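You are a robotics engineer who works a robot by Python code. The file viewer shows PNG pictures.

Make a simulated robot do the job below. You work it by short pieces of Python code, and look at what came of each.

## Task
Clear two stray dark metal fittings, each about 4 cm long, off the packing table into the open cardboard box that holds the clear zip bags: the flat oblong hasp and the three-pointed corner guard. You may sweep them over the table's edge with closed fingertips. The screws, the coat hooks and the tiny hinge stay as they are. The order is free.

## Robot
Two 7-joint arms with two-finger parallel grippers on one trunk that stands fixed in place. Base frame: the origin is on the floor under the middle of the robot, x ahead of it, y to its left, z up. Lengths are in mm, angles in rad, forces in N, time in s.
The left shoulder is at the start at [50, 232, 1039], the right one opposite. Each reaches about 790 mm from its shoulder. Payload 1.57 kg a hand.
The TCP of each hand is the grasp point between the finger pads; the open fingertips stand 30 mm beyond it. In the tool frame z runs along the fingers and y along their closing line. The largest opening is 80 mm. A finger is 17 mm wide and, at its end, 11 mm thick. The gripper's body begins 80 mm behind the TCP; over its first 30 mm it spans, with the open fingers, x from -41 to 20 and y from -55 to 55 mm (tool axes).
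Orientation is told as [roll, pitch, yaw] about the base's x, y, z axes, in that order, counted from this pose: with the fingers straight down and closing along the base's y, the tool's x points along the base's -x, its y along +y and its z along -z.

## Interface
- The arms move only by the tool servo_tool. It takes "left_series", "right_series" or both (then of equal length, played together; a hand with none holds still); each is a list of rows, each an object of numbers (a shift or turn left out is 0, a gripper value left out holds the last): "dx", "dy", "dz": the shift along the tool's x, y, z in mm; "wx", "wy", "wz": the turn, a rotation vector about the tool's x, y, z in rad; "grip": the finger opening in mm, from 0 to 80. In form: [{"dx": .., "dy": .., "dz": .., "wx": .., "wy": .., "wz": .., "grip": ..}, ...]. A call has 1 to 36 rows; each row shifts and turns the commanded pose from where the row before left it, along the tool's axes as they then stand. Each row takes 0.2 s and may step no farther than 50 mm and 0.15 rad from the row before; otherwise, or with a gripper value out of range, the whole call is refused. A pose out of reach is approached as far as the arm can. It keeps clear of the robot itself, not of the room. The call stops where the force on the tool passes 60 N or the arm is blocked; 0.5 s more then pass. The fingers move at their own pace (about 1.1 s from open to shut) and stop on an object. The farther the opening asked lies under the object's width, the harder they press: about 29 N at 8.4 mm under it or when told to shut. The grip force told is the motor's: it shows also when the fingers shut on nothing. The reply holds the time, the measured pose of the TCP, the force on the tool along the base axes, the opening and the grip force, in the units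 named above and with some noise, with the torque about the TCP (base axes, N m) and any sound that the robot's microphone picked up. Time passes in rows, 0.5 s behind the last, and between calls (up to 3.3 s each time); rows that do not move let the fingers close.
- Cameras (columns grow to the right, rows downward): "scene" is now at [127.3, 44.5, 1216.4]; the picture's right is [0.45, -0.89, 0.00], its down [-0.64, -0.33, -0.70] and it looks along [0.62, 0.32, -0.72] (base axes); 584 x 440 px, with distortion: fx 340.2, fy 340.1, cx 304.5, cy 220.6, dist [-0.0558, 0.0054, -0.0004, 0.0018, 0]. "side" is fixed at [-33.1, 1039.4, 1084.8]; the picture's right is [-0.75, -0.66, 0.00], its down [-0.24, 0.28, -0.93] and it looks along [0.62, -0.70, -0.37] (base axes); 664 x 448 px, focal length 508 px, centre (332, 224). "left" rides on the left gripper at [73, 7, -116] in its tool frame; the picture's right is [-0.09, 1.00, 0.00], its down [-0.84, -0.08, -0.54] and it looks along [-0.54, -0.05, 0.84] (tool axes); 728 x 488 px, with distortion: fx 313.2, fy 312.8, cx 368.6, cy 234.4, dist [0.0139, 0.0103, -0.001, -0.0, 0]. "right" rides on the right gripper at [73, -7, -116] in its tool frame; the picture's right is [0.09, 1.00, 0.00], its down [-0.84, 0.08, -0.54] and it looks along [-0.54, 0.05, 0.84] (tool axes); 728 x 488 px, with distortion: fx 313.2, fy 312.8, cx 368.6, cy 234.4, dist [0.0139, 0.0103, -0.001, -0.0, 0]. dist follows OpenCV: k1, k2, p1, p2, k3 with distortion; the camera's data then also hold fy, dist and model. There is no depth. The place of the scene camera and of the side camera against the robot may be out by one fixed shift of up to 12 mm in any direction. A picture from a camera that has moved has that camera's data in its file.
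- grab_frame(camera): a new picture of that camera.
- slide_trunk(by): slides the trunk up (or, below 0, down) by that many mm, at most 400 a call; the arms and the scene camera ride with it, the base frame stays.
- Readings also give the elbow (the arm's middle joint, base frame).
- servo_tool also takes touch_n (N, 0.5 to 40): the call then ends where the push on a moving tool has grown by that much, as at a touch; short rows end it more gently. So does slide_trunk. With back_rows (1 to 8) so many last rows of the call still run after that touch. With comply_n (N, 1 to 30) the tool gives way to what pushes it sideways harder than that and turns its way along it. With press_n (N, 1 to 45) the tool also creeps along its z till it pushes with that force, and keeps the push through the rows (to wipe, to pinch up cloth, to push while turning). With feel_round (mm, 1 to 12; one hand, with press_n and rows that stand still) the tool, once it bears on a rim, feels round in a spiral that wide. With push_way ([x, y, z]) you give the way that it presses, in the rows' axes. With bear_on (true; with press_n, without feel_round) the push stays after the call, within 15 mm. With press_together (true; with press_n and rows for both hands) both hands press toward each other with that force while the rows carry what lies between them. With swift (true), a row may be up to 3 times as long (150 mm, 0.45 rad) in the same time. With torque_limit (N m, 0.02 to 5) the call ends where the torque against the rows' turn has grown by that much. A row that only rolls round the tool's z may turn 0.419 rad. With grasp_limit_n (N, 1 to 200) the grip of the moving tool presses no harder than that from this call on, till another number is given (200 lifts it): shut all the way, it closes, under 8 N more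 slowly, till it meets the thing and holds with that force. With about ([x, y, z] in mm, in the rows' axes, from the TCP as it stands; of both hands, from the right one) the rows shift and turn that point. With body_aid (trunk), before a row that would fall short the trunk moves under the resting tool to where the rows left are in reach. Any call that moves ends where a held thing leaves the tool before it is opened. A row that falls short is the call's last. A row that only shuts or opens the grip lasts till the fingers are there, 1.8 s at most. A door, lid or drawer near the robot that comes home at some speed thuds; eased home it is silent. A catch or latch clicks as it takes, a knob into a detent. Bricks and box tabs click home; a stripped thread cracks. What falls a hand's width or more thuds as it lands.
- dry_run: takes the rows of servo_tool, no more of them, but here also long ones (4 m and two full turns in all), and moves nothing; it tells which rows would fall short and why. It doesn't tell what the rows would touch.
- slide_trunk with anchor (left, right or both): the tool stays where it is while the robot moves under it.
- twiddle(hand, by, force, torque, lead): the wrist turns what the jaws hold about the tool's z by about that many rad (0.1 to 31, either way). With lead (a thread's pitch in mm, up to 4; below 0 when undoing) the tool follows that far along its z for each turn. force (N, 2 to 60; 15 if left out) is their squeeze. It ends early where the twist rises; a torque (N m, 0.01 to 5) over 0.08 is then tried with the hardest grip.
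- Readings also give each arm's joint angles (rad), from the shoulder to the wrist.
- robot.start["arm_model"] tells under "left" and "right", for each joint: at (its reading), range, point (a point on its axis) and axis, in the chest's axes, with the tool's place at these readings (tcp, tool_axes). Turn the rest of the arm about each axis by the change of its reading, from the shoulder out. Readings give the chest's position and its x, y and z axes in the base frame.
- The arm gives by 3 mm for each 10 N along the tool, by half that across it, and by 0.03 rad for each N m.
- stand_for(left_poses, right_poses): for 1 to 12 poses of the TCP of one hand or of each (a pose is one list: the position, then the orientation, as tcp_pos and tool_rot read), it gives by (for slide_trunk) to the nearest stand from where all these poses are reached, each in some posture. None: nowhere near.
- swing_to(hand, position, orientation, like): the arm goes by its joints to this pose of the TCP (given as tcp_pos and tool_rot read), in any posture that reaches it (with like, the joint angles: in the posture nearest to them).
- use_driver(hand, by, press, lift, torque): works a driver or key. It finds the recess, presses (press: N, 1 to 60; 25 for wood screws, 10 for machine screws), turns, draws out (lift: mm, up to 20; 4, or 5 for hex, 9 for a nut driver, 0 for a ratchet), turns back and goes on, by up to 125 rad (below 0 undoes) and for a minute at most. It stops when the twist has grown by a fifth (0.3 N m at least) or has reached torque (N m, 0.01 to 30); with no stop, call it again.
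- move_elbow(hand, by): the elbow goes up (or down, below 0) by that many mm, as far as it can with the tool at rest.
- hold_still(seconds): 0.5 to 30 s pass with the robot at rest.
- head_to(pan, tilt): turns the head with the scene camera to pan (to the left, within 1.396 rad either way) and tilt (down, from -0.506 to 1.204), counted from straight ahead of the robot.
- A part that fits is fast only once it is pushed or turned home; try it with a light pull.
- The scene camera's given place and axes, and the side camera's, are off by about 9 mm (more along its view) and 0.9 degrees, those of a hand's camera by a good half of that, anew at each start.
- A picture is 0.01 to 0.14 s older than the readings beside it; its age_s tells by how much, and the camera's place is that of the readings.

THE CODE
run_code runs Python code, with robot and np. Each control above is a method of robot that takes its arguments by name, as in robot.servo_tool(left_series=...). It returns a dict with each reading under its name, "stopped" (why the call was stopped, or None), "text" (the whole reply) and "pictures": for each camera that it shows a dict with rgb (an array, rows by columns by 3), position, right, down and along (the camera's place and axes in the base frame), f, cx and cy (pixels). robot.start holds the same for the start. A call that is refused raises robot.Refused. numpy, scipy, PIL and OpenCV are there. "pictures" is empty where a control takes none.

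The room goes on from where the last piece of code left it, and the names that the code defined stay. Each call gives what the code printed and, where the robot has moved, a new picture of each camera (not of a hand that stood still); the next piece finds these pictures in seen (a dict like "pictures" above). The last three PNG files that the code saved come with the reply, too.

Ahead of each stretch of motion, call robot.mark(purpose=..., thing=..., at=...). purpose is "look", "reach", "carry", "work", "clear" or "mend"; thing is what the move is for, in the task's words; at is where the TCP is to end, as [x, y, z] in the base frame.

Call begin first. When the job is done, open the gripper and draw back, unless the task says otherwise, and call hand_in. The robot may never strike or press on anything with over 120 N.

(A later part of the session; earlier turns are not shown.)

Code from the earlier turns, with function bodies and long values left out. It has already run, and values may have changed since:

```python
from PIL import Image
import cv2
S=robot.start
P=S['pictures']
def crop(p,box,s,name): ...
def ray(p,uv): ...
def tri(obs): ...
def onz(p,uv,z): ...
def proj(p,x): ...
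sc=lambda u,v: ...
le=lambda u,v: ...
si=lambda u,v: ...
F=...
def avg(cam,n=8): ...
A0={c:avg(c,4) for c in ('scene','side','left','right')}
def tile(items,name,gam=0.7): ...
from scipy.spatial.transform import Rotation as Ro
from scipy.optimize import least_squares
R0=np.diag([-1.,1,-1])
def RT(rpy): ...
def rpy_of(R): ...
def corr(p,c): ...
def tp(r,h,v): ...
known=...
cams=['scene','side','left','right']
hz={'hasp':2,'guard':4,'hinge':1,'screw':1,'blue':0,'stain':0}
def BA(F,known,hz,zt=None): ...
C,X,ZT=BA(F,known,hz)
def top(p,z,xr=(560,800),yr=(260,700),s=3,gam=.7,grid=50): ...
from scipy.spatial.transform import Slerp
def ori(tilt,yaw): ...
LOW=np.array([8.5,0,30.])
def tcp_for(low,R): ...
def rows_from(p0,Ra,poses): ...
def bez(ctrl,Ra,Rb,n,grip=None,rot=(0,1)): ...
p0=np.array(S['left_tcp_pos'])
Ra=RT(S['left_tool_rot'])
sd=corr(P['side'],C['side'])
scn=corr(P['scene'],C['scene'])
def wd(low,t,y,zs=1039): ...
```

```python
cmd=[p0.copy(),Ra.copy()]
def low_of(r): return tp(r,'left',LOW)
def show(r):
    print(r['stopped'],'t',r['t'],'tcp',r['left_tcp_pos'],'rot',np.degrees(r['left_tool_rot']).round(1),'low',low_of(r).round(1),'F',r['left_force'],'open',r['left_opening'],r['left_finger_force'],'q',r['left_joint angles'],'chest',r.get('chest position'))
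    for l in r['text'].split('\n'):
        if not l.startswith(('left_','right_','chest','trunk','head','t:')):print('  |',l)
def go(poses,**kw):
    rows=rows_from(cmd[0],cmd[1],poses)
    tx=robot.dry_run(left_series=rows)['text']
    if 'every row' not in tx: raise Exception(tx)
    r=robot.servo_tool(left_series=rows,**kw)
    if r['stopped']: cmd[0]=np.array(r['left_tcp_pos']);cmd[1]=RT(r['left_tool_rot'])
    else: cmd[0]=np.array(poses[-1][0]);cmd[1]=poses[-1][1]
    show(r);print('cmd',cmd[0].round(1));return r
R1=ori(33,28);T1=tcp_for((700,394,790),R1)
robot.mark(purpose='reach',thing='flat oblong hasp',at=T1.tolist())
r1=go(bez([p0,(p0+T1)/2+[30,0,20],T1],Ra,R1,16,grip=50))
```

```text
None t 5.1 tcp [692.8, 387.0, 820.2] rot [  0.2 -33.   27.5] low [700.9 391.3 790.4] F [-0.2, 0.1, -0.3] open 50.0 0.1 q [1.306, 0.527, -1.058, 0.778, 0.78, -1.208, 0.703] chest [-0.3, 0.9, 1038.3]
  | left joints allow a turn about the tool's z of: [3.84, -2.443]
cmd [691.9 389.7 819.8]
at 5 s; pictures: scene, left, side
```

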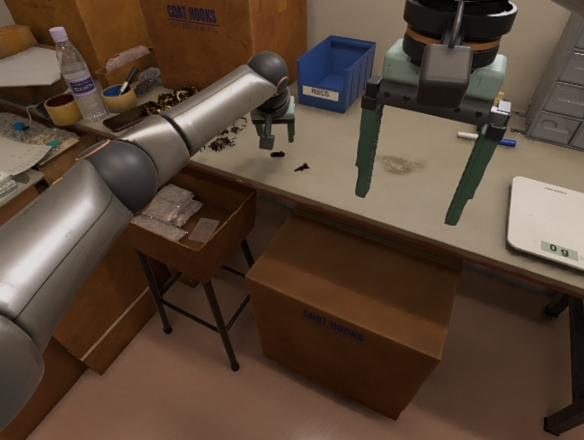

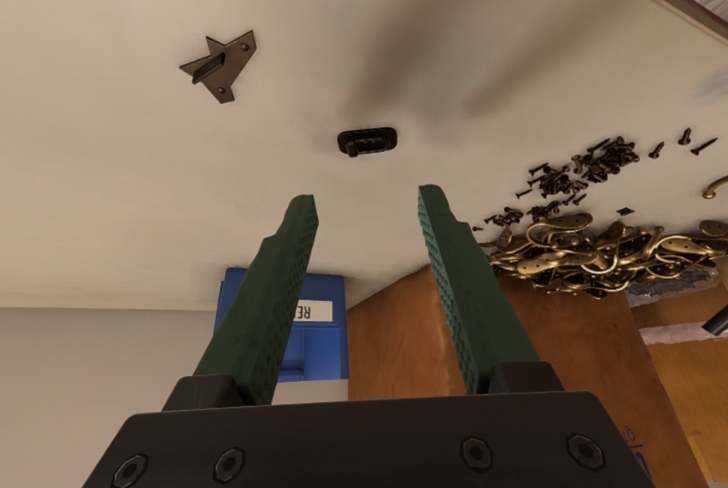

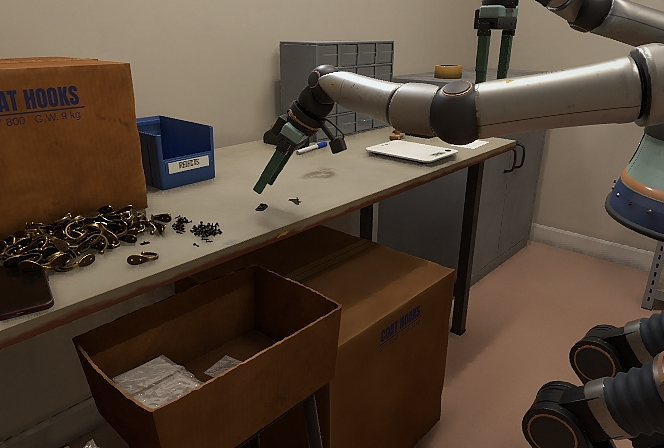

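```python
A1={c:dict(avg(c,4),name=c) for c in ('scene','side','left')}
tile([(A1['left'],(170,20,270,115),8),(A1['left'],(290,110,450,215),7)],'a.png',0.55)
Image.open('a.png').rotate(180).save('a.png')
tile([(A1['side'],(240,160,310,225),10),(A1['scene'],(250,115,320,180),10)],'b.png')
Image.fromarray(top(corr(A1['left'],C['left']),ZT,xr=(640,760),yr=(280,440),s=8,grid=20,gam=.55)).save('c.png')
L1=corr(A1['left'],C['left'])
for n in ('hasp','guard','hinge','screw'):print(n,proj(L1,X[n]))
for y in (-25,25):print(proj(L1,tp(r1,'left',[8.5,y,30])),proj(sd,tp(r1,'left',[8.5,y*36/25,30])),proj(corr(A1['scene'],C['scene']),tp(r1,'left',[8.5,y*30.5/25,30])))
print(L1['position'],seen['left']['position'],A1['left']['position'])
```

```text
hasp [366.67598958 141.84999654]
guard [220.75045623  68.76193935]
hinge [624.06656631 211.21605749]
screw [696.56786572 147.47345827]
[311.03887804 197.55757624] [271.21673918 182.50544681] [291.3464871  141.25555066]
[411.07313798 189.6150713 ] [258.12266771 192.75435511] [264.34481723 141.81257798]
[578.30511237 338.58602373 873.51129229] [576.7 334.5 877.1] [576.7 334.5 877.1]
at 5 s; pictures: a.png, b.png, c.png
```

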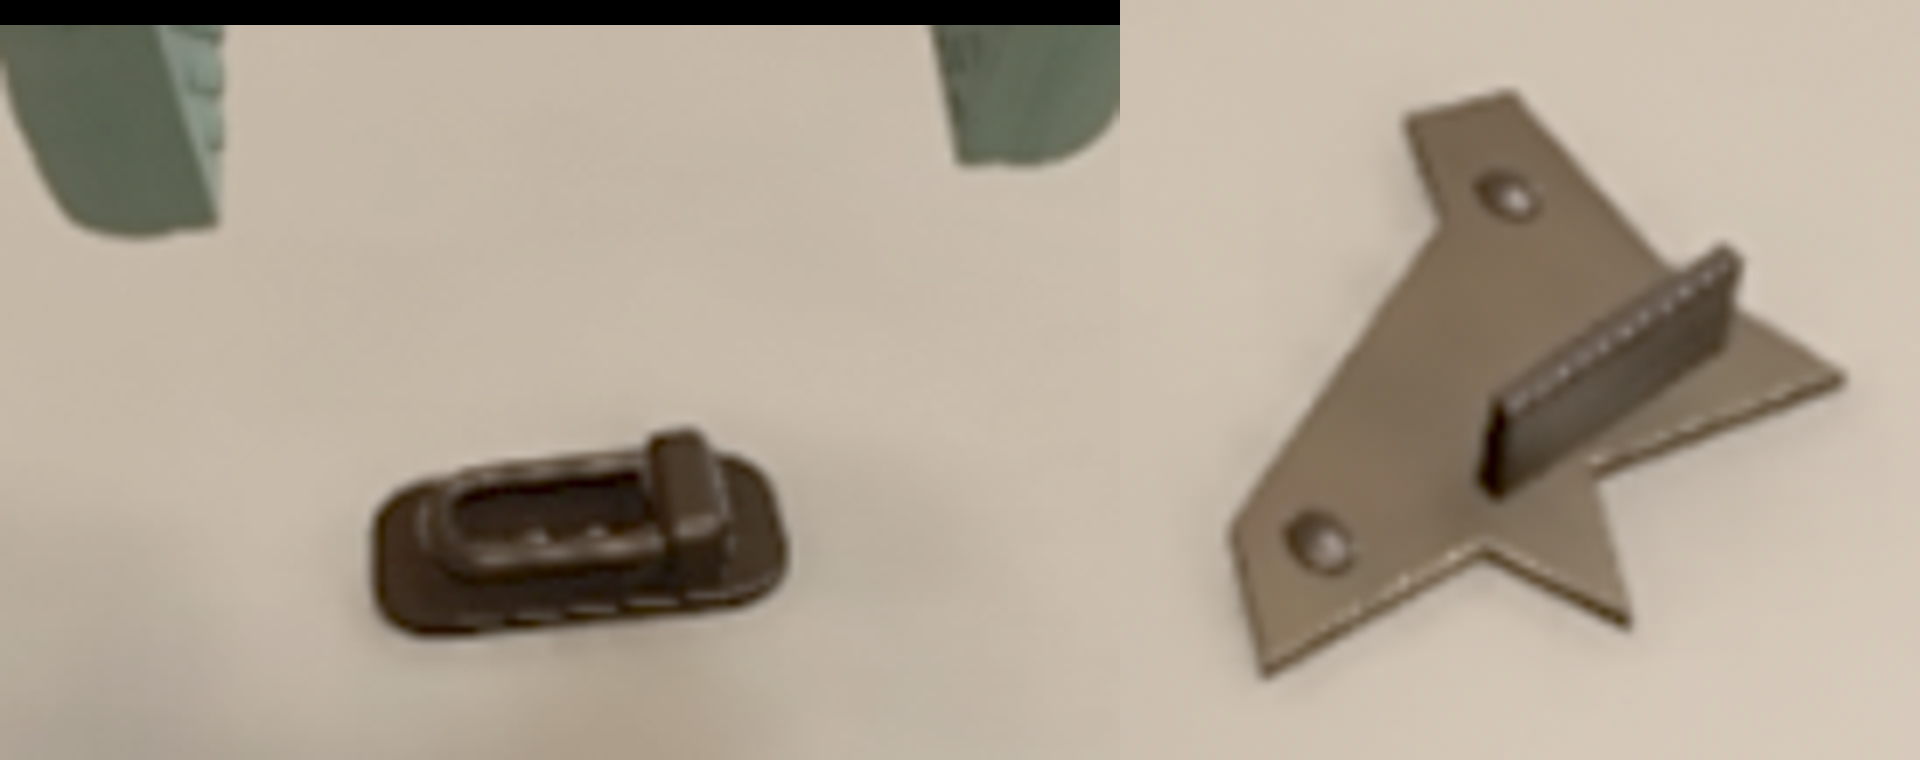

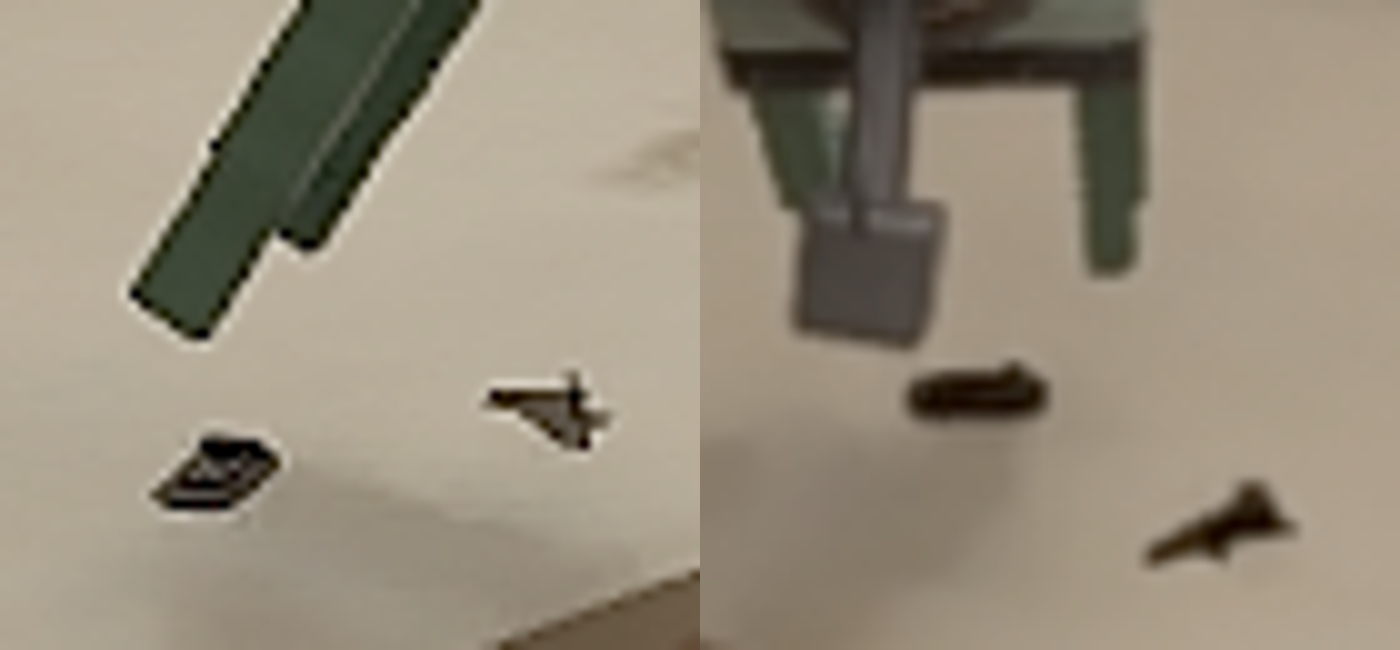

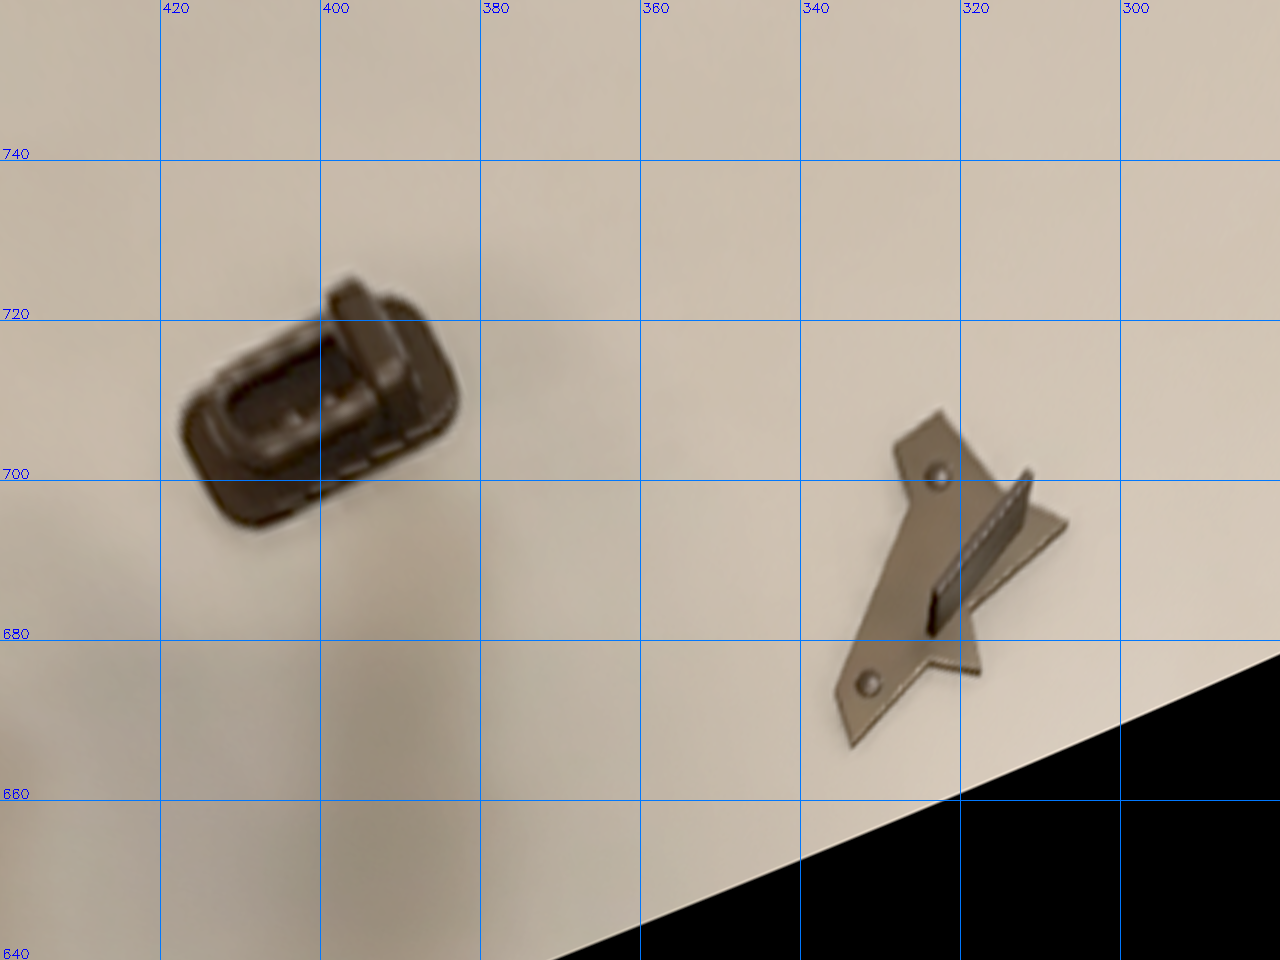

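```python
tile([(A1['left'],(600,115,728,230),7),(A0['left'],(255,170,485,215),4)],'a.png',0.6)
def dark_centroid(p,box,thr=.6):
    g=p['rgb'][box[1]:box[3],box[0]:box[2]].astype(float).mean(2);bg=np.percentile(g,80)
    w=np.clip(bg*.85-g,0,bg*.4);v,u=np.mgrid[box[1]:box[3],box[0]:box[2]]
    return ((w*u).sum()/w.sum(),(w*v).sum()/w.sum())
print(dark_centroid(A1['left'],(614,204,638,217)),dark_centroid(A1['left'],(688,133,722,159)))
g1=lambda u,v:(A1['left'],(170+(1919.5-u)/8-.5,20+(759.5-v)/8-.5))
F2=dict(F)
F2['hinge']=F['hinge']+[(A1['left'],dark_centroid(A1['left'],(614,204,638,217)))]
F2['screw']=F['screw']+[(A1['left'],dark_centroid(A1['left'],(688,133,722,159)))]
F2['hasp']=[(A0['scene'],dark_centroid(A0['scene'],(266,147,290,162))),(A0['left'],dark_centroid(A0['left'],(332,358,360,380))),(A0['side'],dark_centroid(A0['side'],(251,199,272,215))),(A1['left'],dark_centroid(A1['left'],(330,120,405,165)))]
s0=lambda u,v:(A0['scene'],(265+u/10-.5,140+v/10-.5));l0=lambda u,v:(A0['left'],(285+(u-500)/10-.5,345+v/10-.5));d0=lambda u,v:(A0['side'],(250+(u-1250)/10-.5,180+v/10-.5))
F2['gA']=[g1(1264,676),s0(292,316),l0(676,100),d0(1738,252)]
F2['gB']=[g1(1632,626),s0(377,321),l0(584,143),d0(1764,219)]
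F2['gC']=[g1(1847,378),s0(455,287),l0(546,220)]
hz2=dict(hz,gA=.7,gB=.7,gC=.7)
known2=known[:8]+known[10:]+[
(A1['left'],(418.6,185.7),tp(r1,'left',[8.5,26.6,30]),1),(A1['left'],(312.3,194.3),tp(r1,'left',[8.5,-26.6,30]),1),
(A1['side'],(240+20.2-.5,160+34.2-.5),tp(r1,'left',[8.5,31,30]),.8),(A1['side'],(240+31.3-.5,160+25.3-.5),tp(r1,'left',[8.5,-29,30]),.8),
(A1['scene'],(250+41.0-.5,115+27.7-.5),tp(r1,'left',[8.5,-31,30]),.8)]
C2,X2,ZT2=BA(F2,known2,hz2)
L1=corr(A1['left'],C2['left'])
for p,uv,x,s in known2[-5:]: print(p['name'],np.round(uv,1),proj(corr(p,C2[p['name']]),x).round(1))
Image.fromarray(top(L1,ZT2+1,xr=(640,760),yr=(280,440),s=8,grid=20,gam=.55)).save('c.png')
```

```text
(np.float64(624.6931227399563), np.float64(211.17210132382596)) (np.float64(700.4147633119753), np.float64(145.216212577331))
cost 17.206333348524726 n 155 ztable 749.7778454717464 1.0314792568765634
scene [ 4.9844e+00 -3.1628e+00  3.6727e+00  1.6000e-03  7.7000e-03  1.3700e-02]
side [ 1.40504e+01 -5.07110e+00  4.26860e+00  1.00000e-02  7.00000e-04
 -4.70000e-03]
left [ 7.2930e-01 -7.1550e-01  5.1167e+00  2.0000e-04  1.7000e-03 -5.0000e-03]
right [ 2.1098e+00 -7.3600e-01  2.7121e+00 -7.7000e-03  2.0000e-04  6.6000e-03]
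hasp [707.7 397.2 751.7]
guard [688.  321.6 752.4]
hinge [715.1 647.8 751.4]
yellow [602.6 438.3 735.7]
screw [643.3 595.8 751.5]
boxNR [445.9 455.  653.1]
boxNL [452.9 800.  653.1]
boxFR [672.3 451.7 651.9]
boxFL [668.2 800.4 658. ]
blue [614.8 547.8 749.8]
stain [795.5 128.8 749.7]
gA [668.1 332.3 750.4]
gB [677.  316.2 750.6]
gC [695.6 305.5 750.6]
left [418.6 185.7] [418.7 185.7]
left [312.3 194.3] [311.7 194.2]
side [259.7 193.7] [259.1 193.2]
side [270.8 184.8] [270.1 184.6]
scene [290.5 142.2] [290.8 142.1]
at 5 s; pictures: a.png, c.png
```

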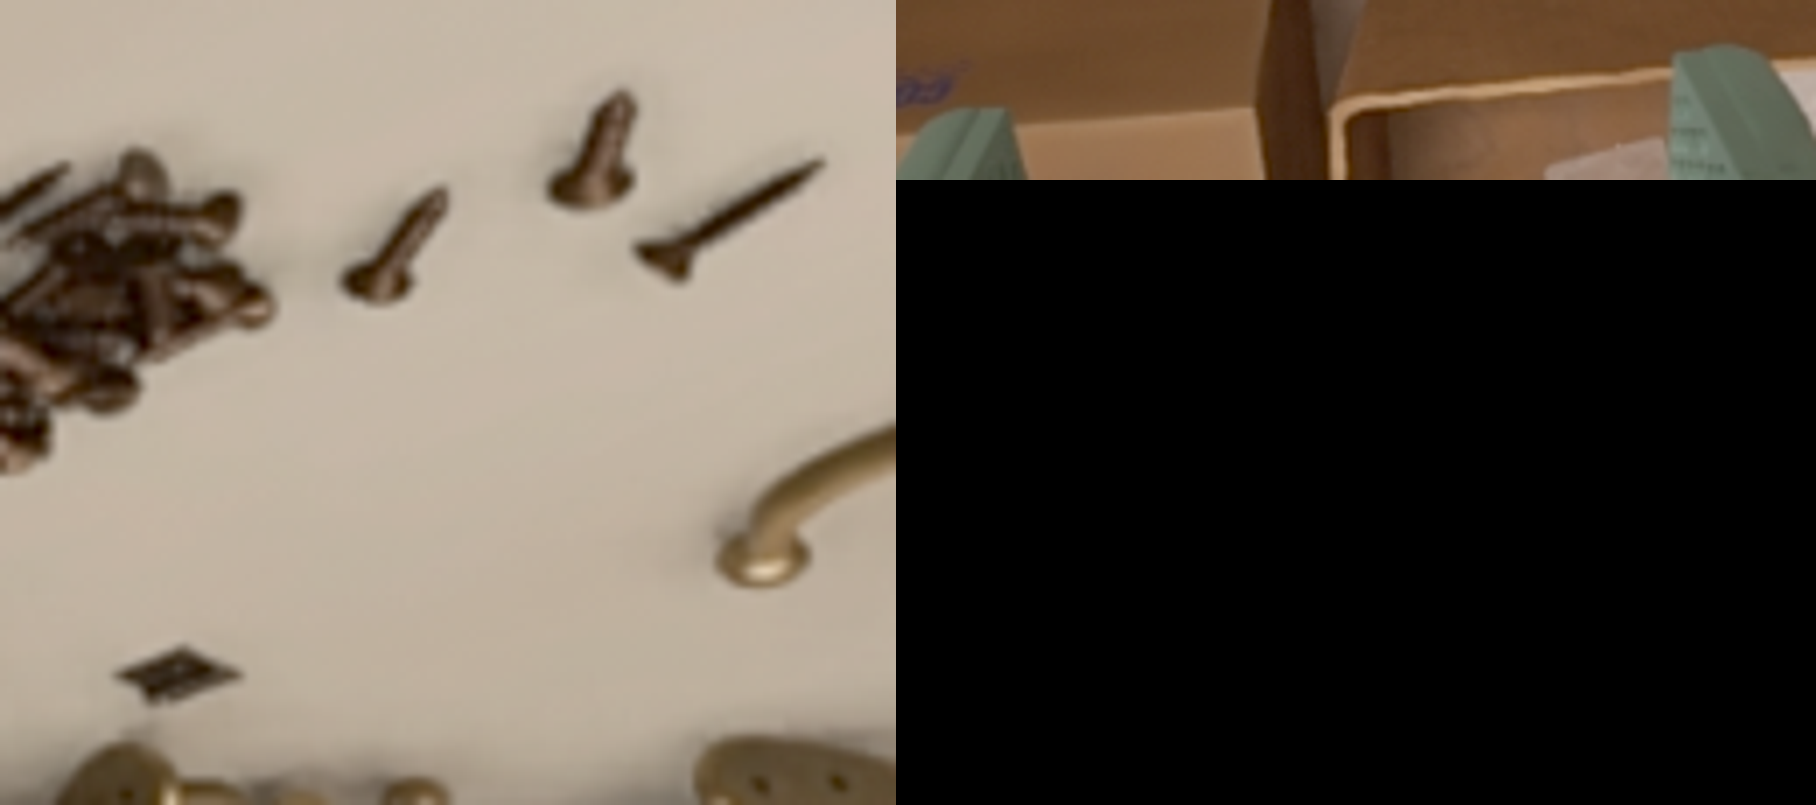

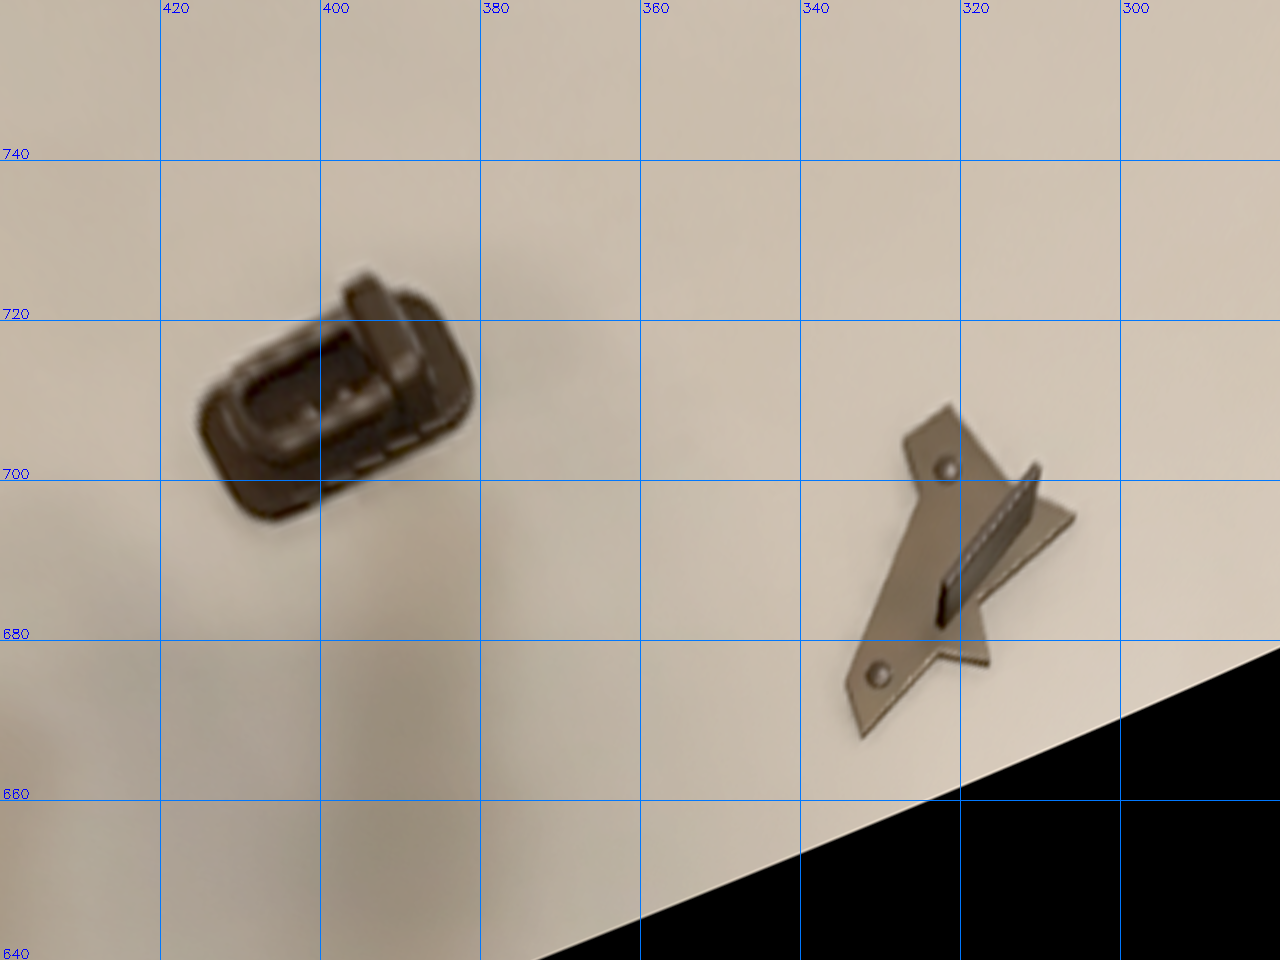

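```python
R2=ori(33,29)
Ta=tcp_for((708.5,398,752.5),R2)
robot.mark(purpose='reach',thing='flat oblong hasp',at=tcp_for((708.5,398,750),R2).tolist())
ps=bez([cmd[0],Ta+[0,0,18],Ta],cmd[1],R2,10)+[(Ta-[0,0,.5*k],R2) for k in range(1,11)]
r2=go(ps,touch_n=2)
def cam(p): return corr(p,C2['left'])
tile([(r2['pictures']['left'] if 'left' in r2['pictures'] else avg('left',1),(280,140,460,240),7)],'a.png',.55);Image.open('a.png').rotate(180).save('a.png')
```

```text
stopped in row 19 (left hand): the force on the tool changed by as much as was asked; the commanded pose now lies on the row's line, as far along as the tool got t 9.5 tcp [701.1, 390.6, 780.3] rot [  0.  -32.9  28.5] low [709.1 395.  750.5] F [0.6, -0.2, 1.0] open 50.0 0.1 q [1.278, 0.442, -1.054, 0.59, 0.761, -1.087, 0.668] chest [-0.4, 0.9, 1038.2]
  | left joints allow a turn about the tool's z of: [3.665, -2.443]
  | stopped in row 19 (left hand): the force on the tool changed by as much as was asked; the commanded pose now lies on the row's line, as far along as the tool got
cmd [701.1 390.6 780.3]
at 10 s; pictures: scene, left, side, a.png
```

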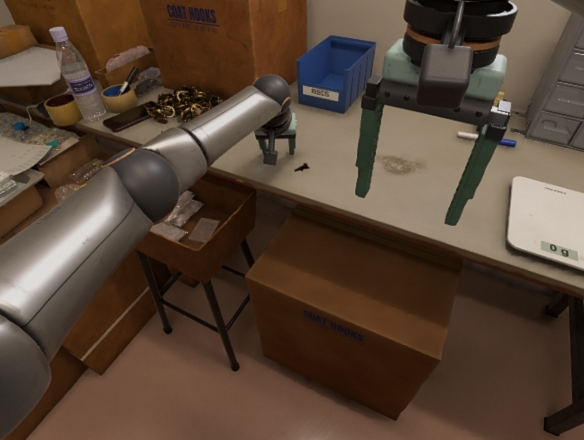

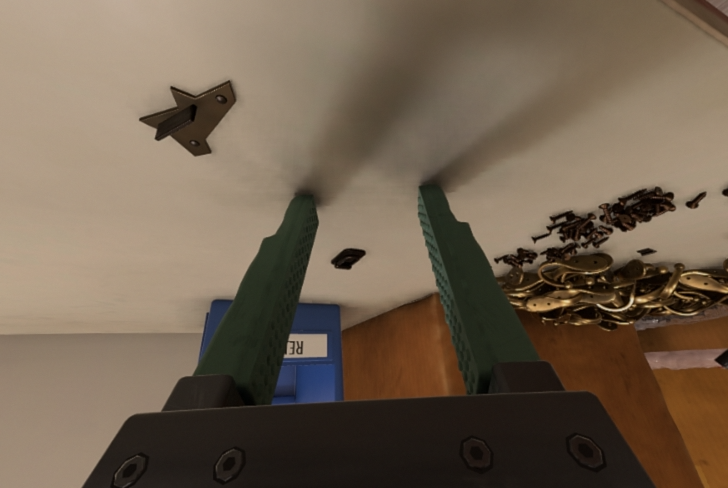

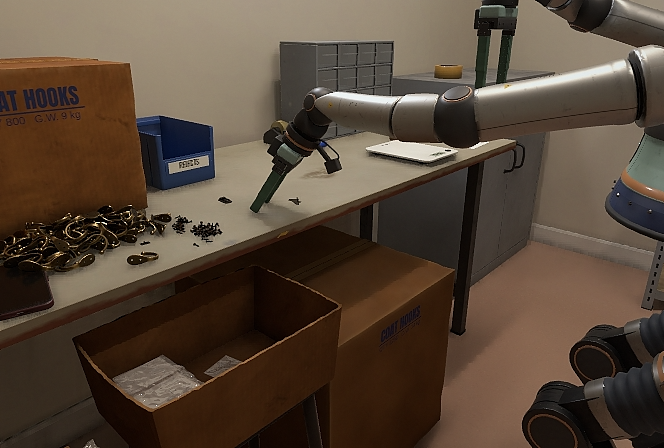

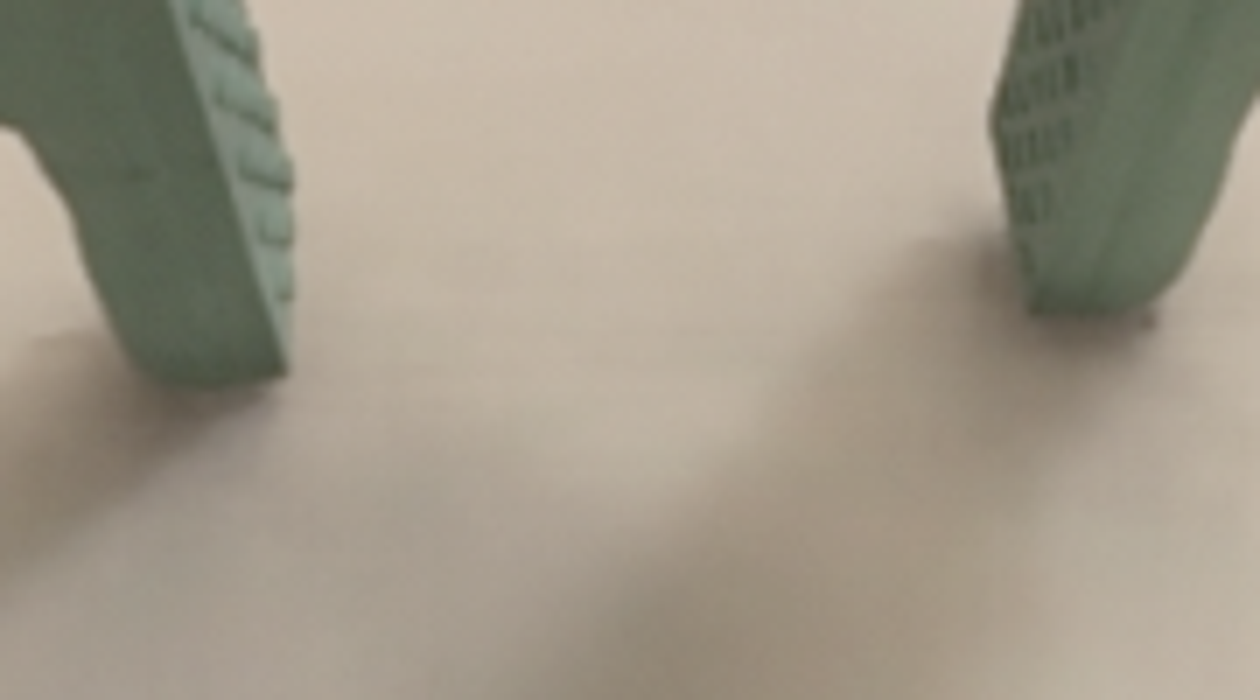

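```python
print(r2['text'])
A2={c:dict(avg(c,4),name=c) for c in ('scene','side','left')}
L2=cam(A2['left']);sd=corr(A2['side'],C2['side'])
h=tri([(L2,dark_centroid(L2,(326,243,372,274))),(sd,dark_centroid(sd,(213,192,238,208)))]);print(h)
tile([(A2['left'],(320,235,380,280),12)],'a.png',.55);Image.open('a.png').rotate(180).save('a.png')
tile([(A2['side'],(140,160,320,260),6)],'b.png')
Image.fromarray(top(L2,751,xr=(640,880),yr=(280,620),s=4,grid=20,gam=.55)).save('c.png')
```

```text
t: 9.5
left_tcp_pos: [701.1, 390.6, 780.3]
left_tool_rot: [0.0, -0.574, 0.498]
left_force: [0.6, -0.2, 1.0]
left_moment: [-0.04, -0.03, 0.01]
left_opening: 50.0
left_finger_force: 0.1
left_joint angles: [1.278, 0.442, -1.054, 0.59, 0.761, -1.087, 0.668]
left_elbow: [314.2, 338.5, 970.6]
right_tcp_pos: [405.3, 63.1, 1008.8]
right_tool_rot: [0.001, -0.001, -0.003]
right_force: [0.2, 0.1, 0.6]
right_moment: [-0.01, 0.0, -0.02]
right_opening: 80.1
right_finger_force: 0.0
right_joint angles: [1.868, -0.054, -1.325, 1.229, -1.358, 1.878, -1.785]
right_elbow: [329.6, -197.1, 1126.0]
left joints allow a turn about the tool's z of: [3.665, -2.443]
trunk travel left (down, up): [-207.0, 236.0]
chest position: [-0.4, 0.9, 1038.2]
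chest axes: [[1.0, 0.0, 0.0001], [0.0, 1.0, 0.0], [-0.0001, 0.0, 1.0]]
head pan, tilt: [0.471, 0.799]
stopped in row 19 (left hand): the force on the tool changed by as much as was asked; the commanded pose now lies on the row's line, as far along as the tool got
(array([798.1, 420.4, 753. ]), [0.8, 0.8])
at 10 s; pictures: a.png, b.png, c.png
```

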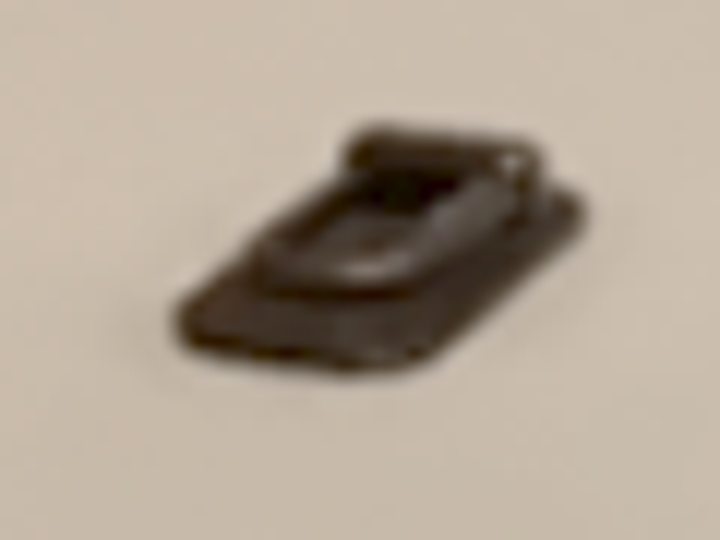

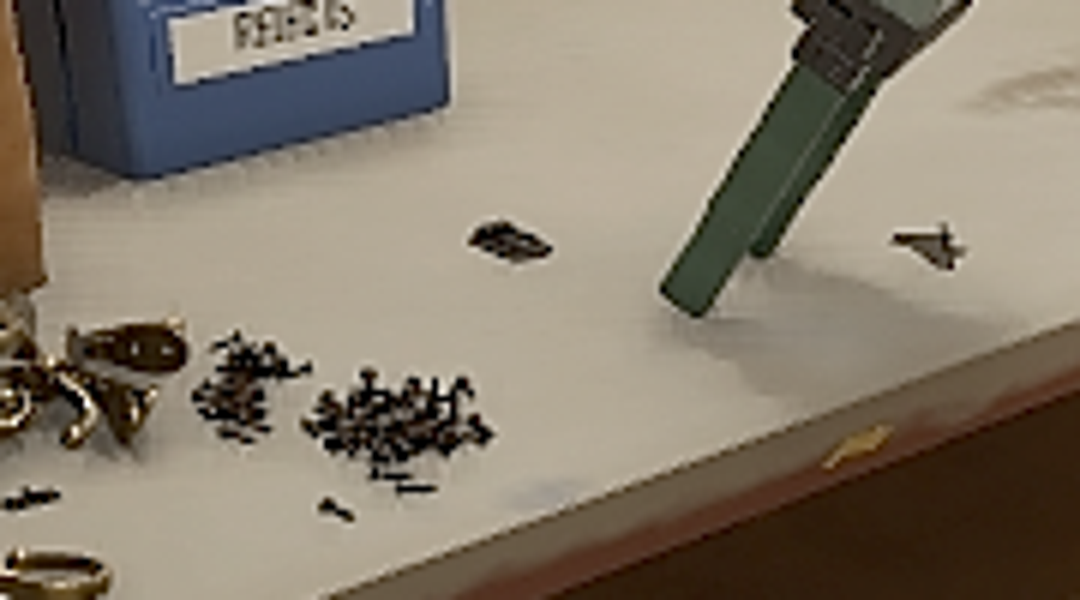

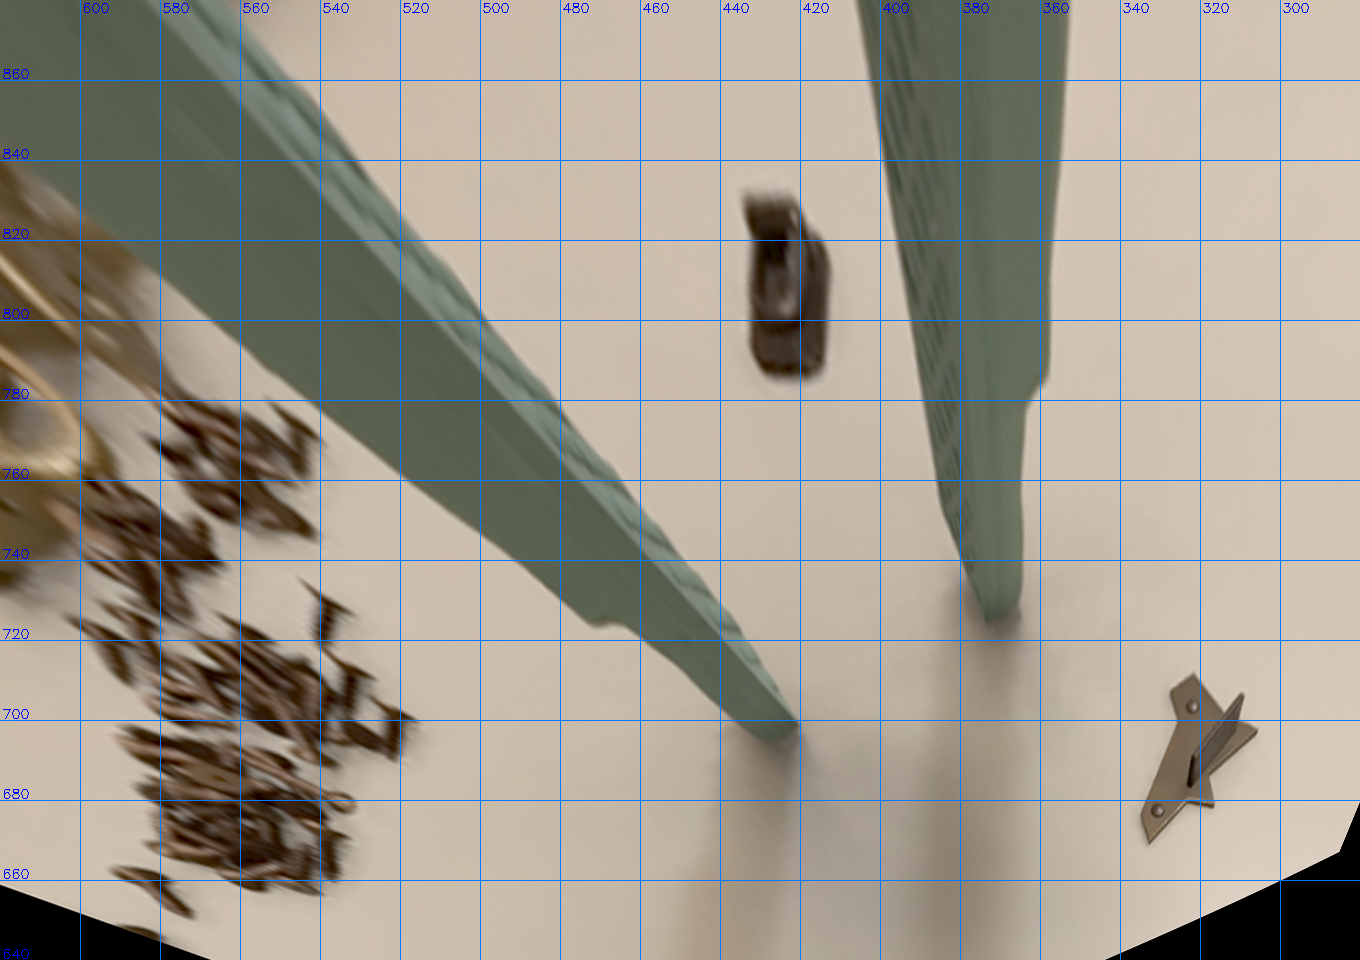

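```python
R3=ori(32,-25);G=np.array([688.0,322.2,750.]);T3=tcp_for(G+[0,0,10],R3)
robot.mark(purpose='reach',thing='three-pointed corner guard',at=tcp_for(G,R3).tolist())
def lowpath(ctrl,Rb,n,grip=None,rot=(0,1)):
    l0=cmd[0]+cmd[1]@LOW
    return [(tcp_for(p,R),R,g) for p,R,g in bez([l0]+[np.array(c,float) for c in ctrl],cmd[1],Rb,n,grip,rot)]
l=cmd[0]+cmd[1]@LOW
ps=lowpath([l+[0,0,28],G+[0,0,32],G+[0,0,10]],R3,14,rot=(.05,.95))
ps=[(p,R,None if i<2 else 44) for i,(p,R,g) in enumerate(ps)]
r3=go(ps)
A3=avg('left',3);L3=cam(A3)
im=top(L3,751,xr=(640,740),yr=(270,380),s=9,grid=20,gam=.55)
def mk(im,r,xr,yr,s):
    o=r['left_opening']/2
    a,b=[tp(r,'left',[8.5,y,30]) for y in (-o,o)];print('tips',a.round(1),b.round(1))
    f=lambda q:(int((yr[1]-q[1])*s),int((xr[1]-q[0])*s))
    cv2.line(im,f(a),f(b),(255,0,0),1)
mk(im,r3,(640,740),(270,380),9);Image.fromarray(im).save('c.png')
```

```text
None t 12.6 tcp [679.7, 326.5, 788.5] rot [  0.2 -32.3 -24.8] low [687.8 322.9 758.6] F [0.4, 0.4, 0.3] open 44.0 0.1 q [1.192, 0.571, -0.895, 0.782, 1.225, -1.124, -0.394] chest [-0.3, 0.9, 1038.3]
  | left joints allow a turn about the tool's z of: [2.618, -3.491]
cmd [680.1 325.9 789.9]
tips [678.6 302.9 758.5] [696.9 342.9 758.7]
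at 13 s; pictures: scene, left, side, c.png
```

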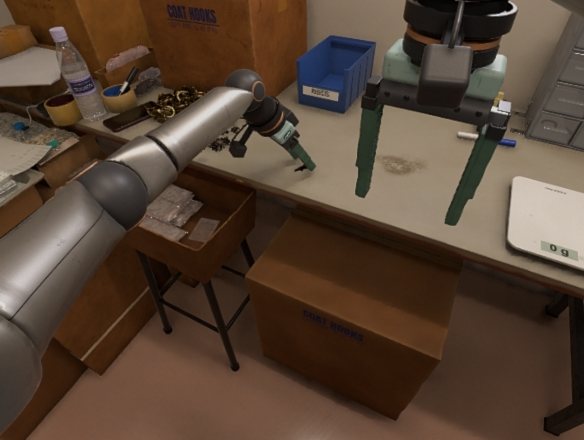

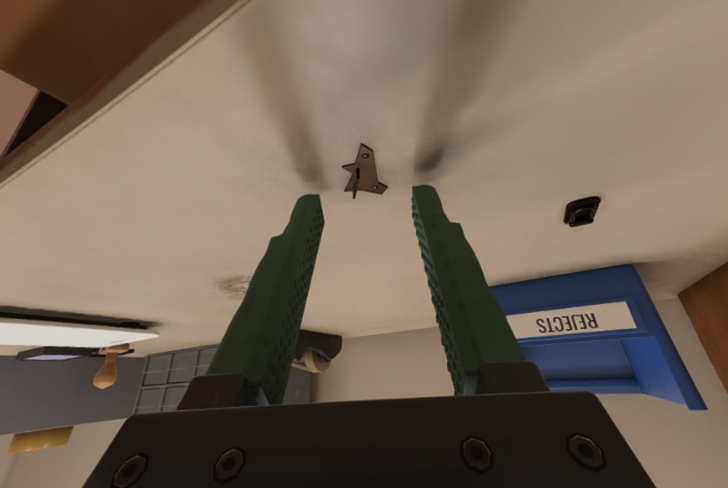

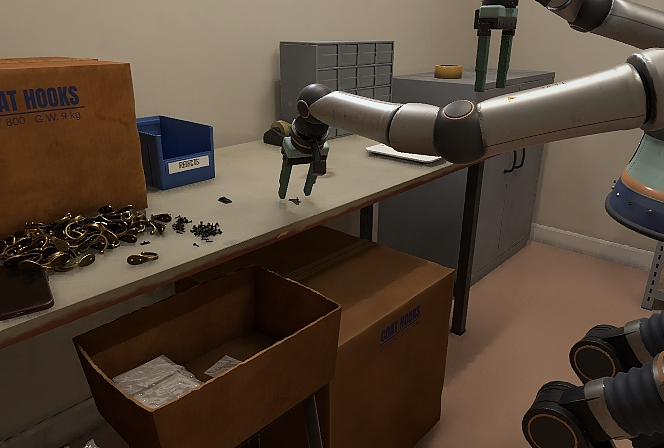

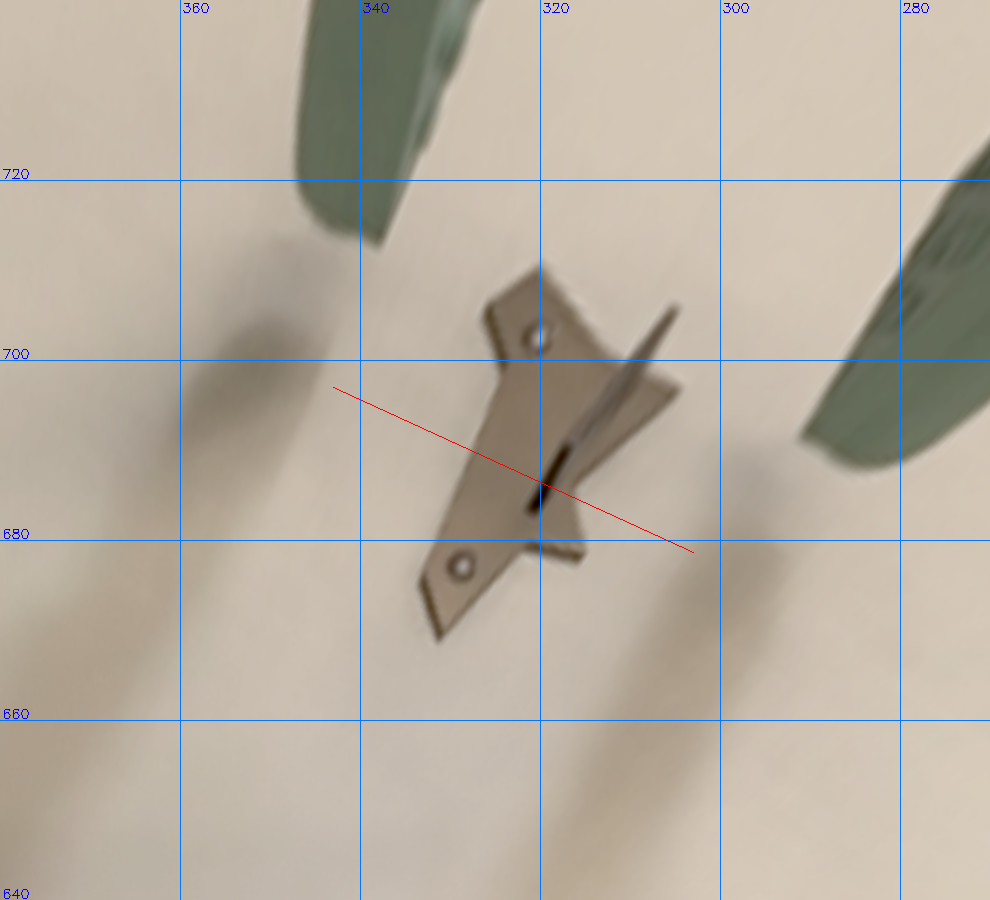

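```python
Ta=cmd[0]+[0.3,-1.8,-6.8]
ps=bez([cmd[0],Ta],cmd[1],cmd[1],4)+[(Ta-[0,0,.5*k],cmd[1]) for k in range(1,11)]
r4=go(ps,touch_n=2)
def close_up(box=(280,140,460,240),s=7,n=2):
    a=avg('left',n);tile([(a,box,s)],'a.png',.55);Image.open('a.png').rotate(180).save('a.png');return a
A4=close_up()
```

```text
stopped in row 13 (left hand): the force on the tool changed by as much as was asked; the commanded pose now lies on the row's line, as far along as the tool got t 15.8 tcp [680.9, 325.4, 780.1] rot [  0.2 -32.3 -24.7] low [689.  321.8 750.2] F [0.0, -0.3, 0.3] open 44.0 0.1 q [1.178, 0.56, -0.892, 0.766, 1.222, -1.105, -0.401] chest [-0.3, 0.9, 1038.2]
  | left joints allow a turn about the tool's z of: [2.618, -3.491]
  | stopped in row 13 (left hand): the force on the tool changed by as much as was asked; the commanded pose now lies on the row's line, as far along as the tool got
cmd [680.9 325.4 780.1]
at 16 s; pictures: scene, left, side, a.png
```

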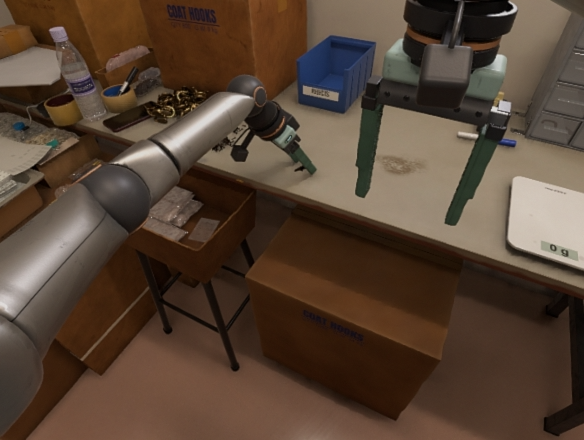

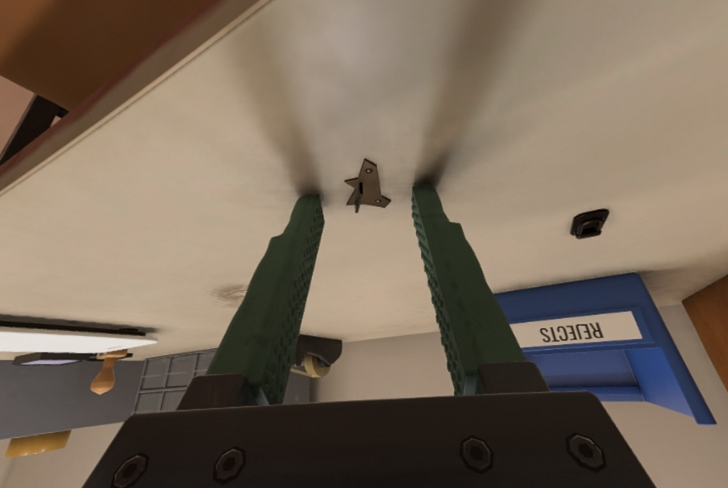

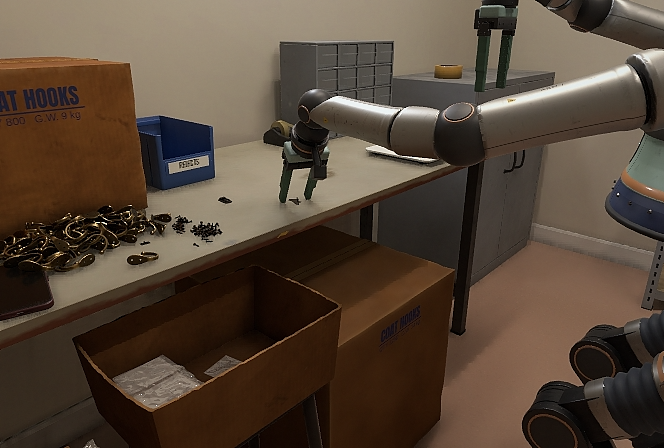

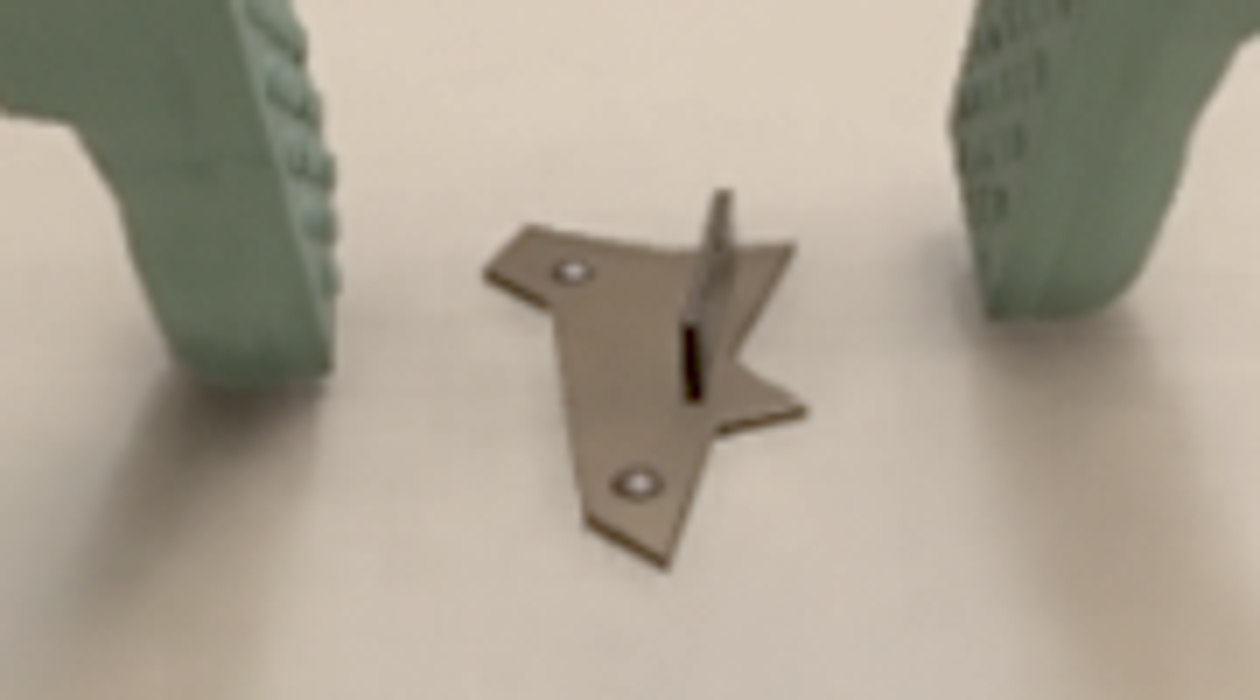

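```python
r5=go([(cmd[0],cmd[1],0)]*2,grasp_limit_n=7)
A5=close_up()
```

```text
None t 18.9 tcp [680.7, 325.3, 780.5] rot [  0.2 -32.4 -24.7] low [688.8 321.7 750.6] F [0.0, 0.5, 1.6] open 0.0 6.4 q [1.178, 0.564, -0.892, 0.771, 1.222, -1.105, -0.398] chest [-0.4, 0.9, 1038.3]
  | left joints allow a turn about the tool's z of: [2.618, -3.491]
cmd [680.9 325.4 780.1]
at 19 s; pictures: scene, left, side, a.png
```

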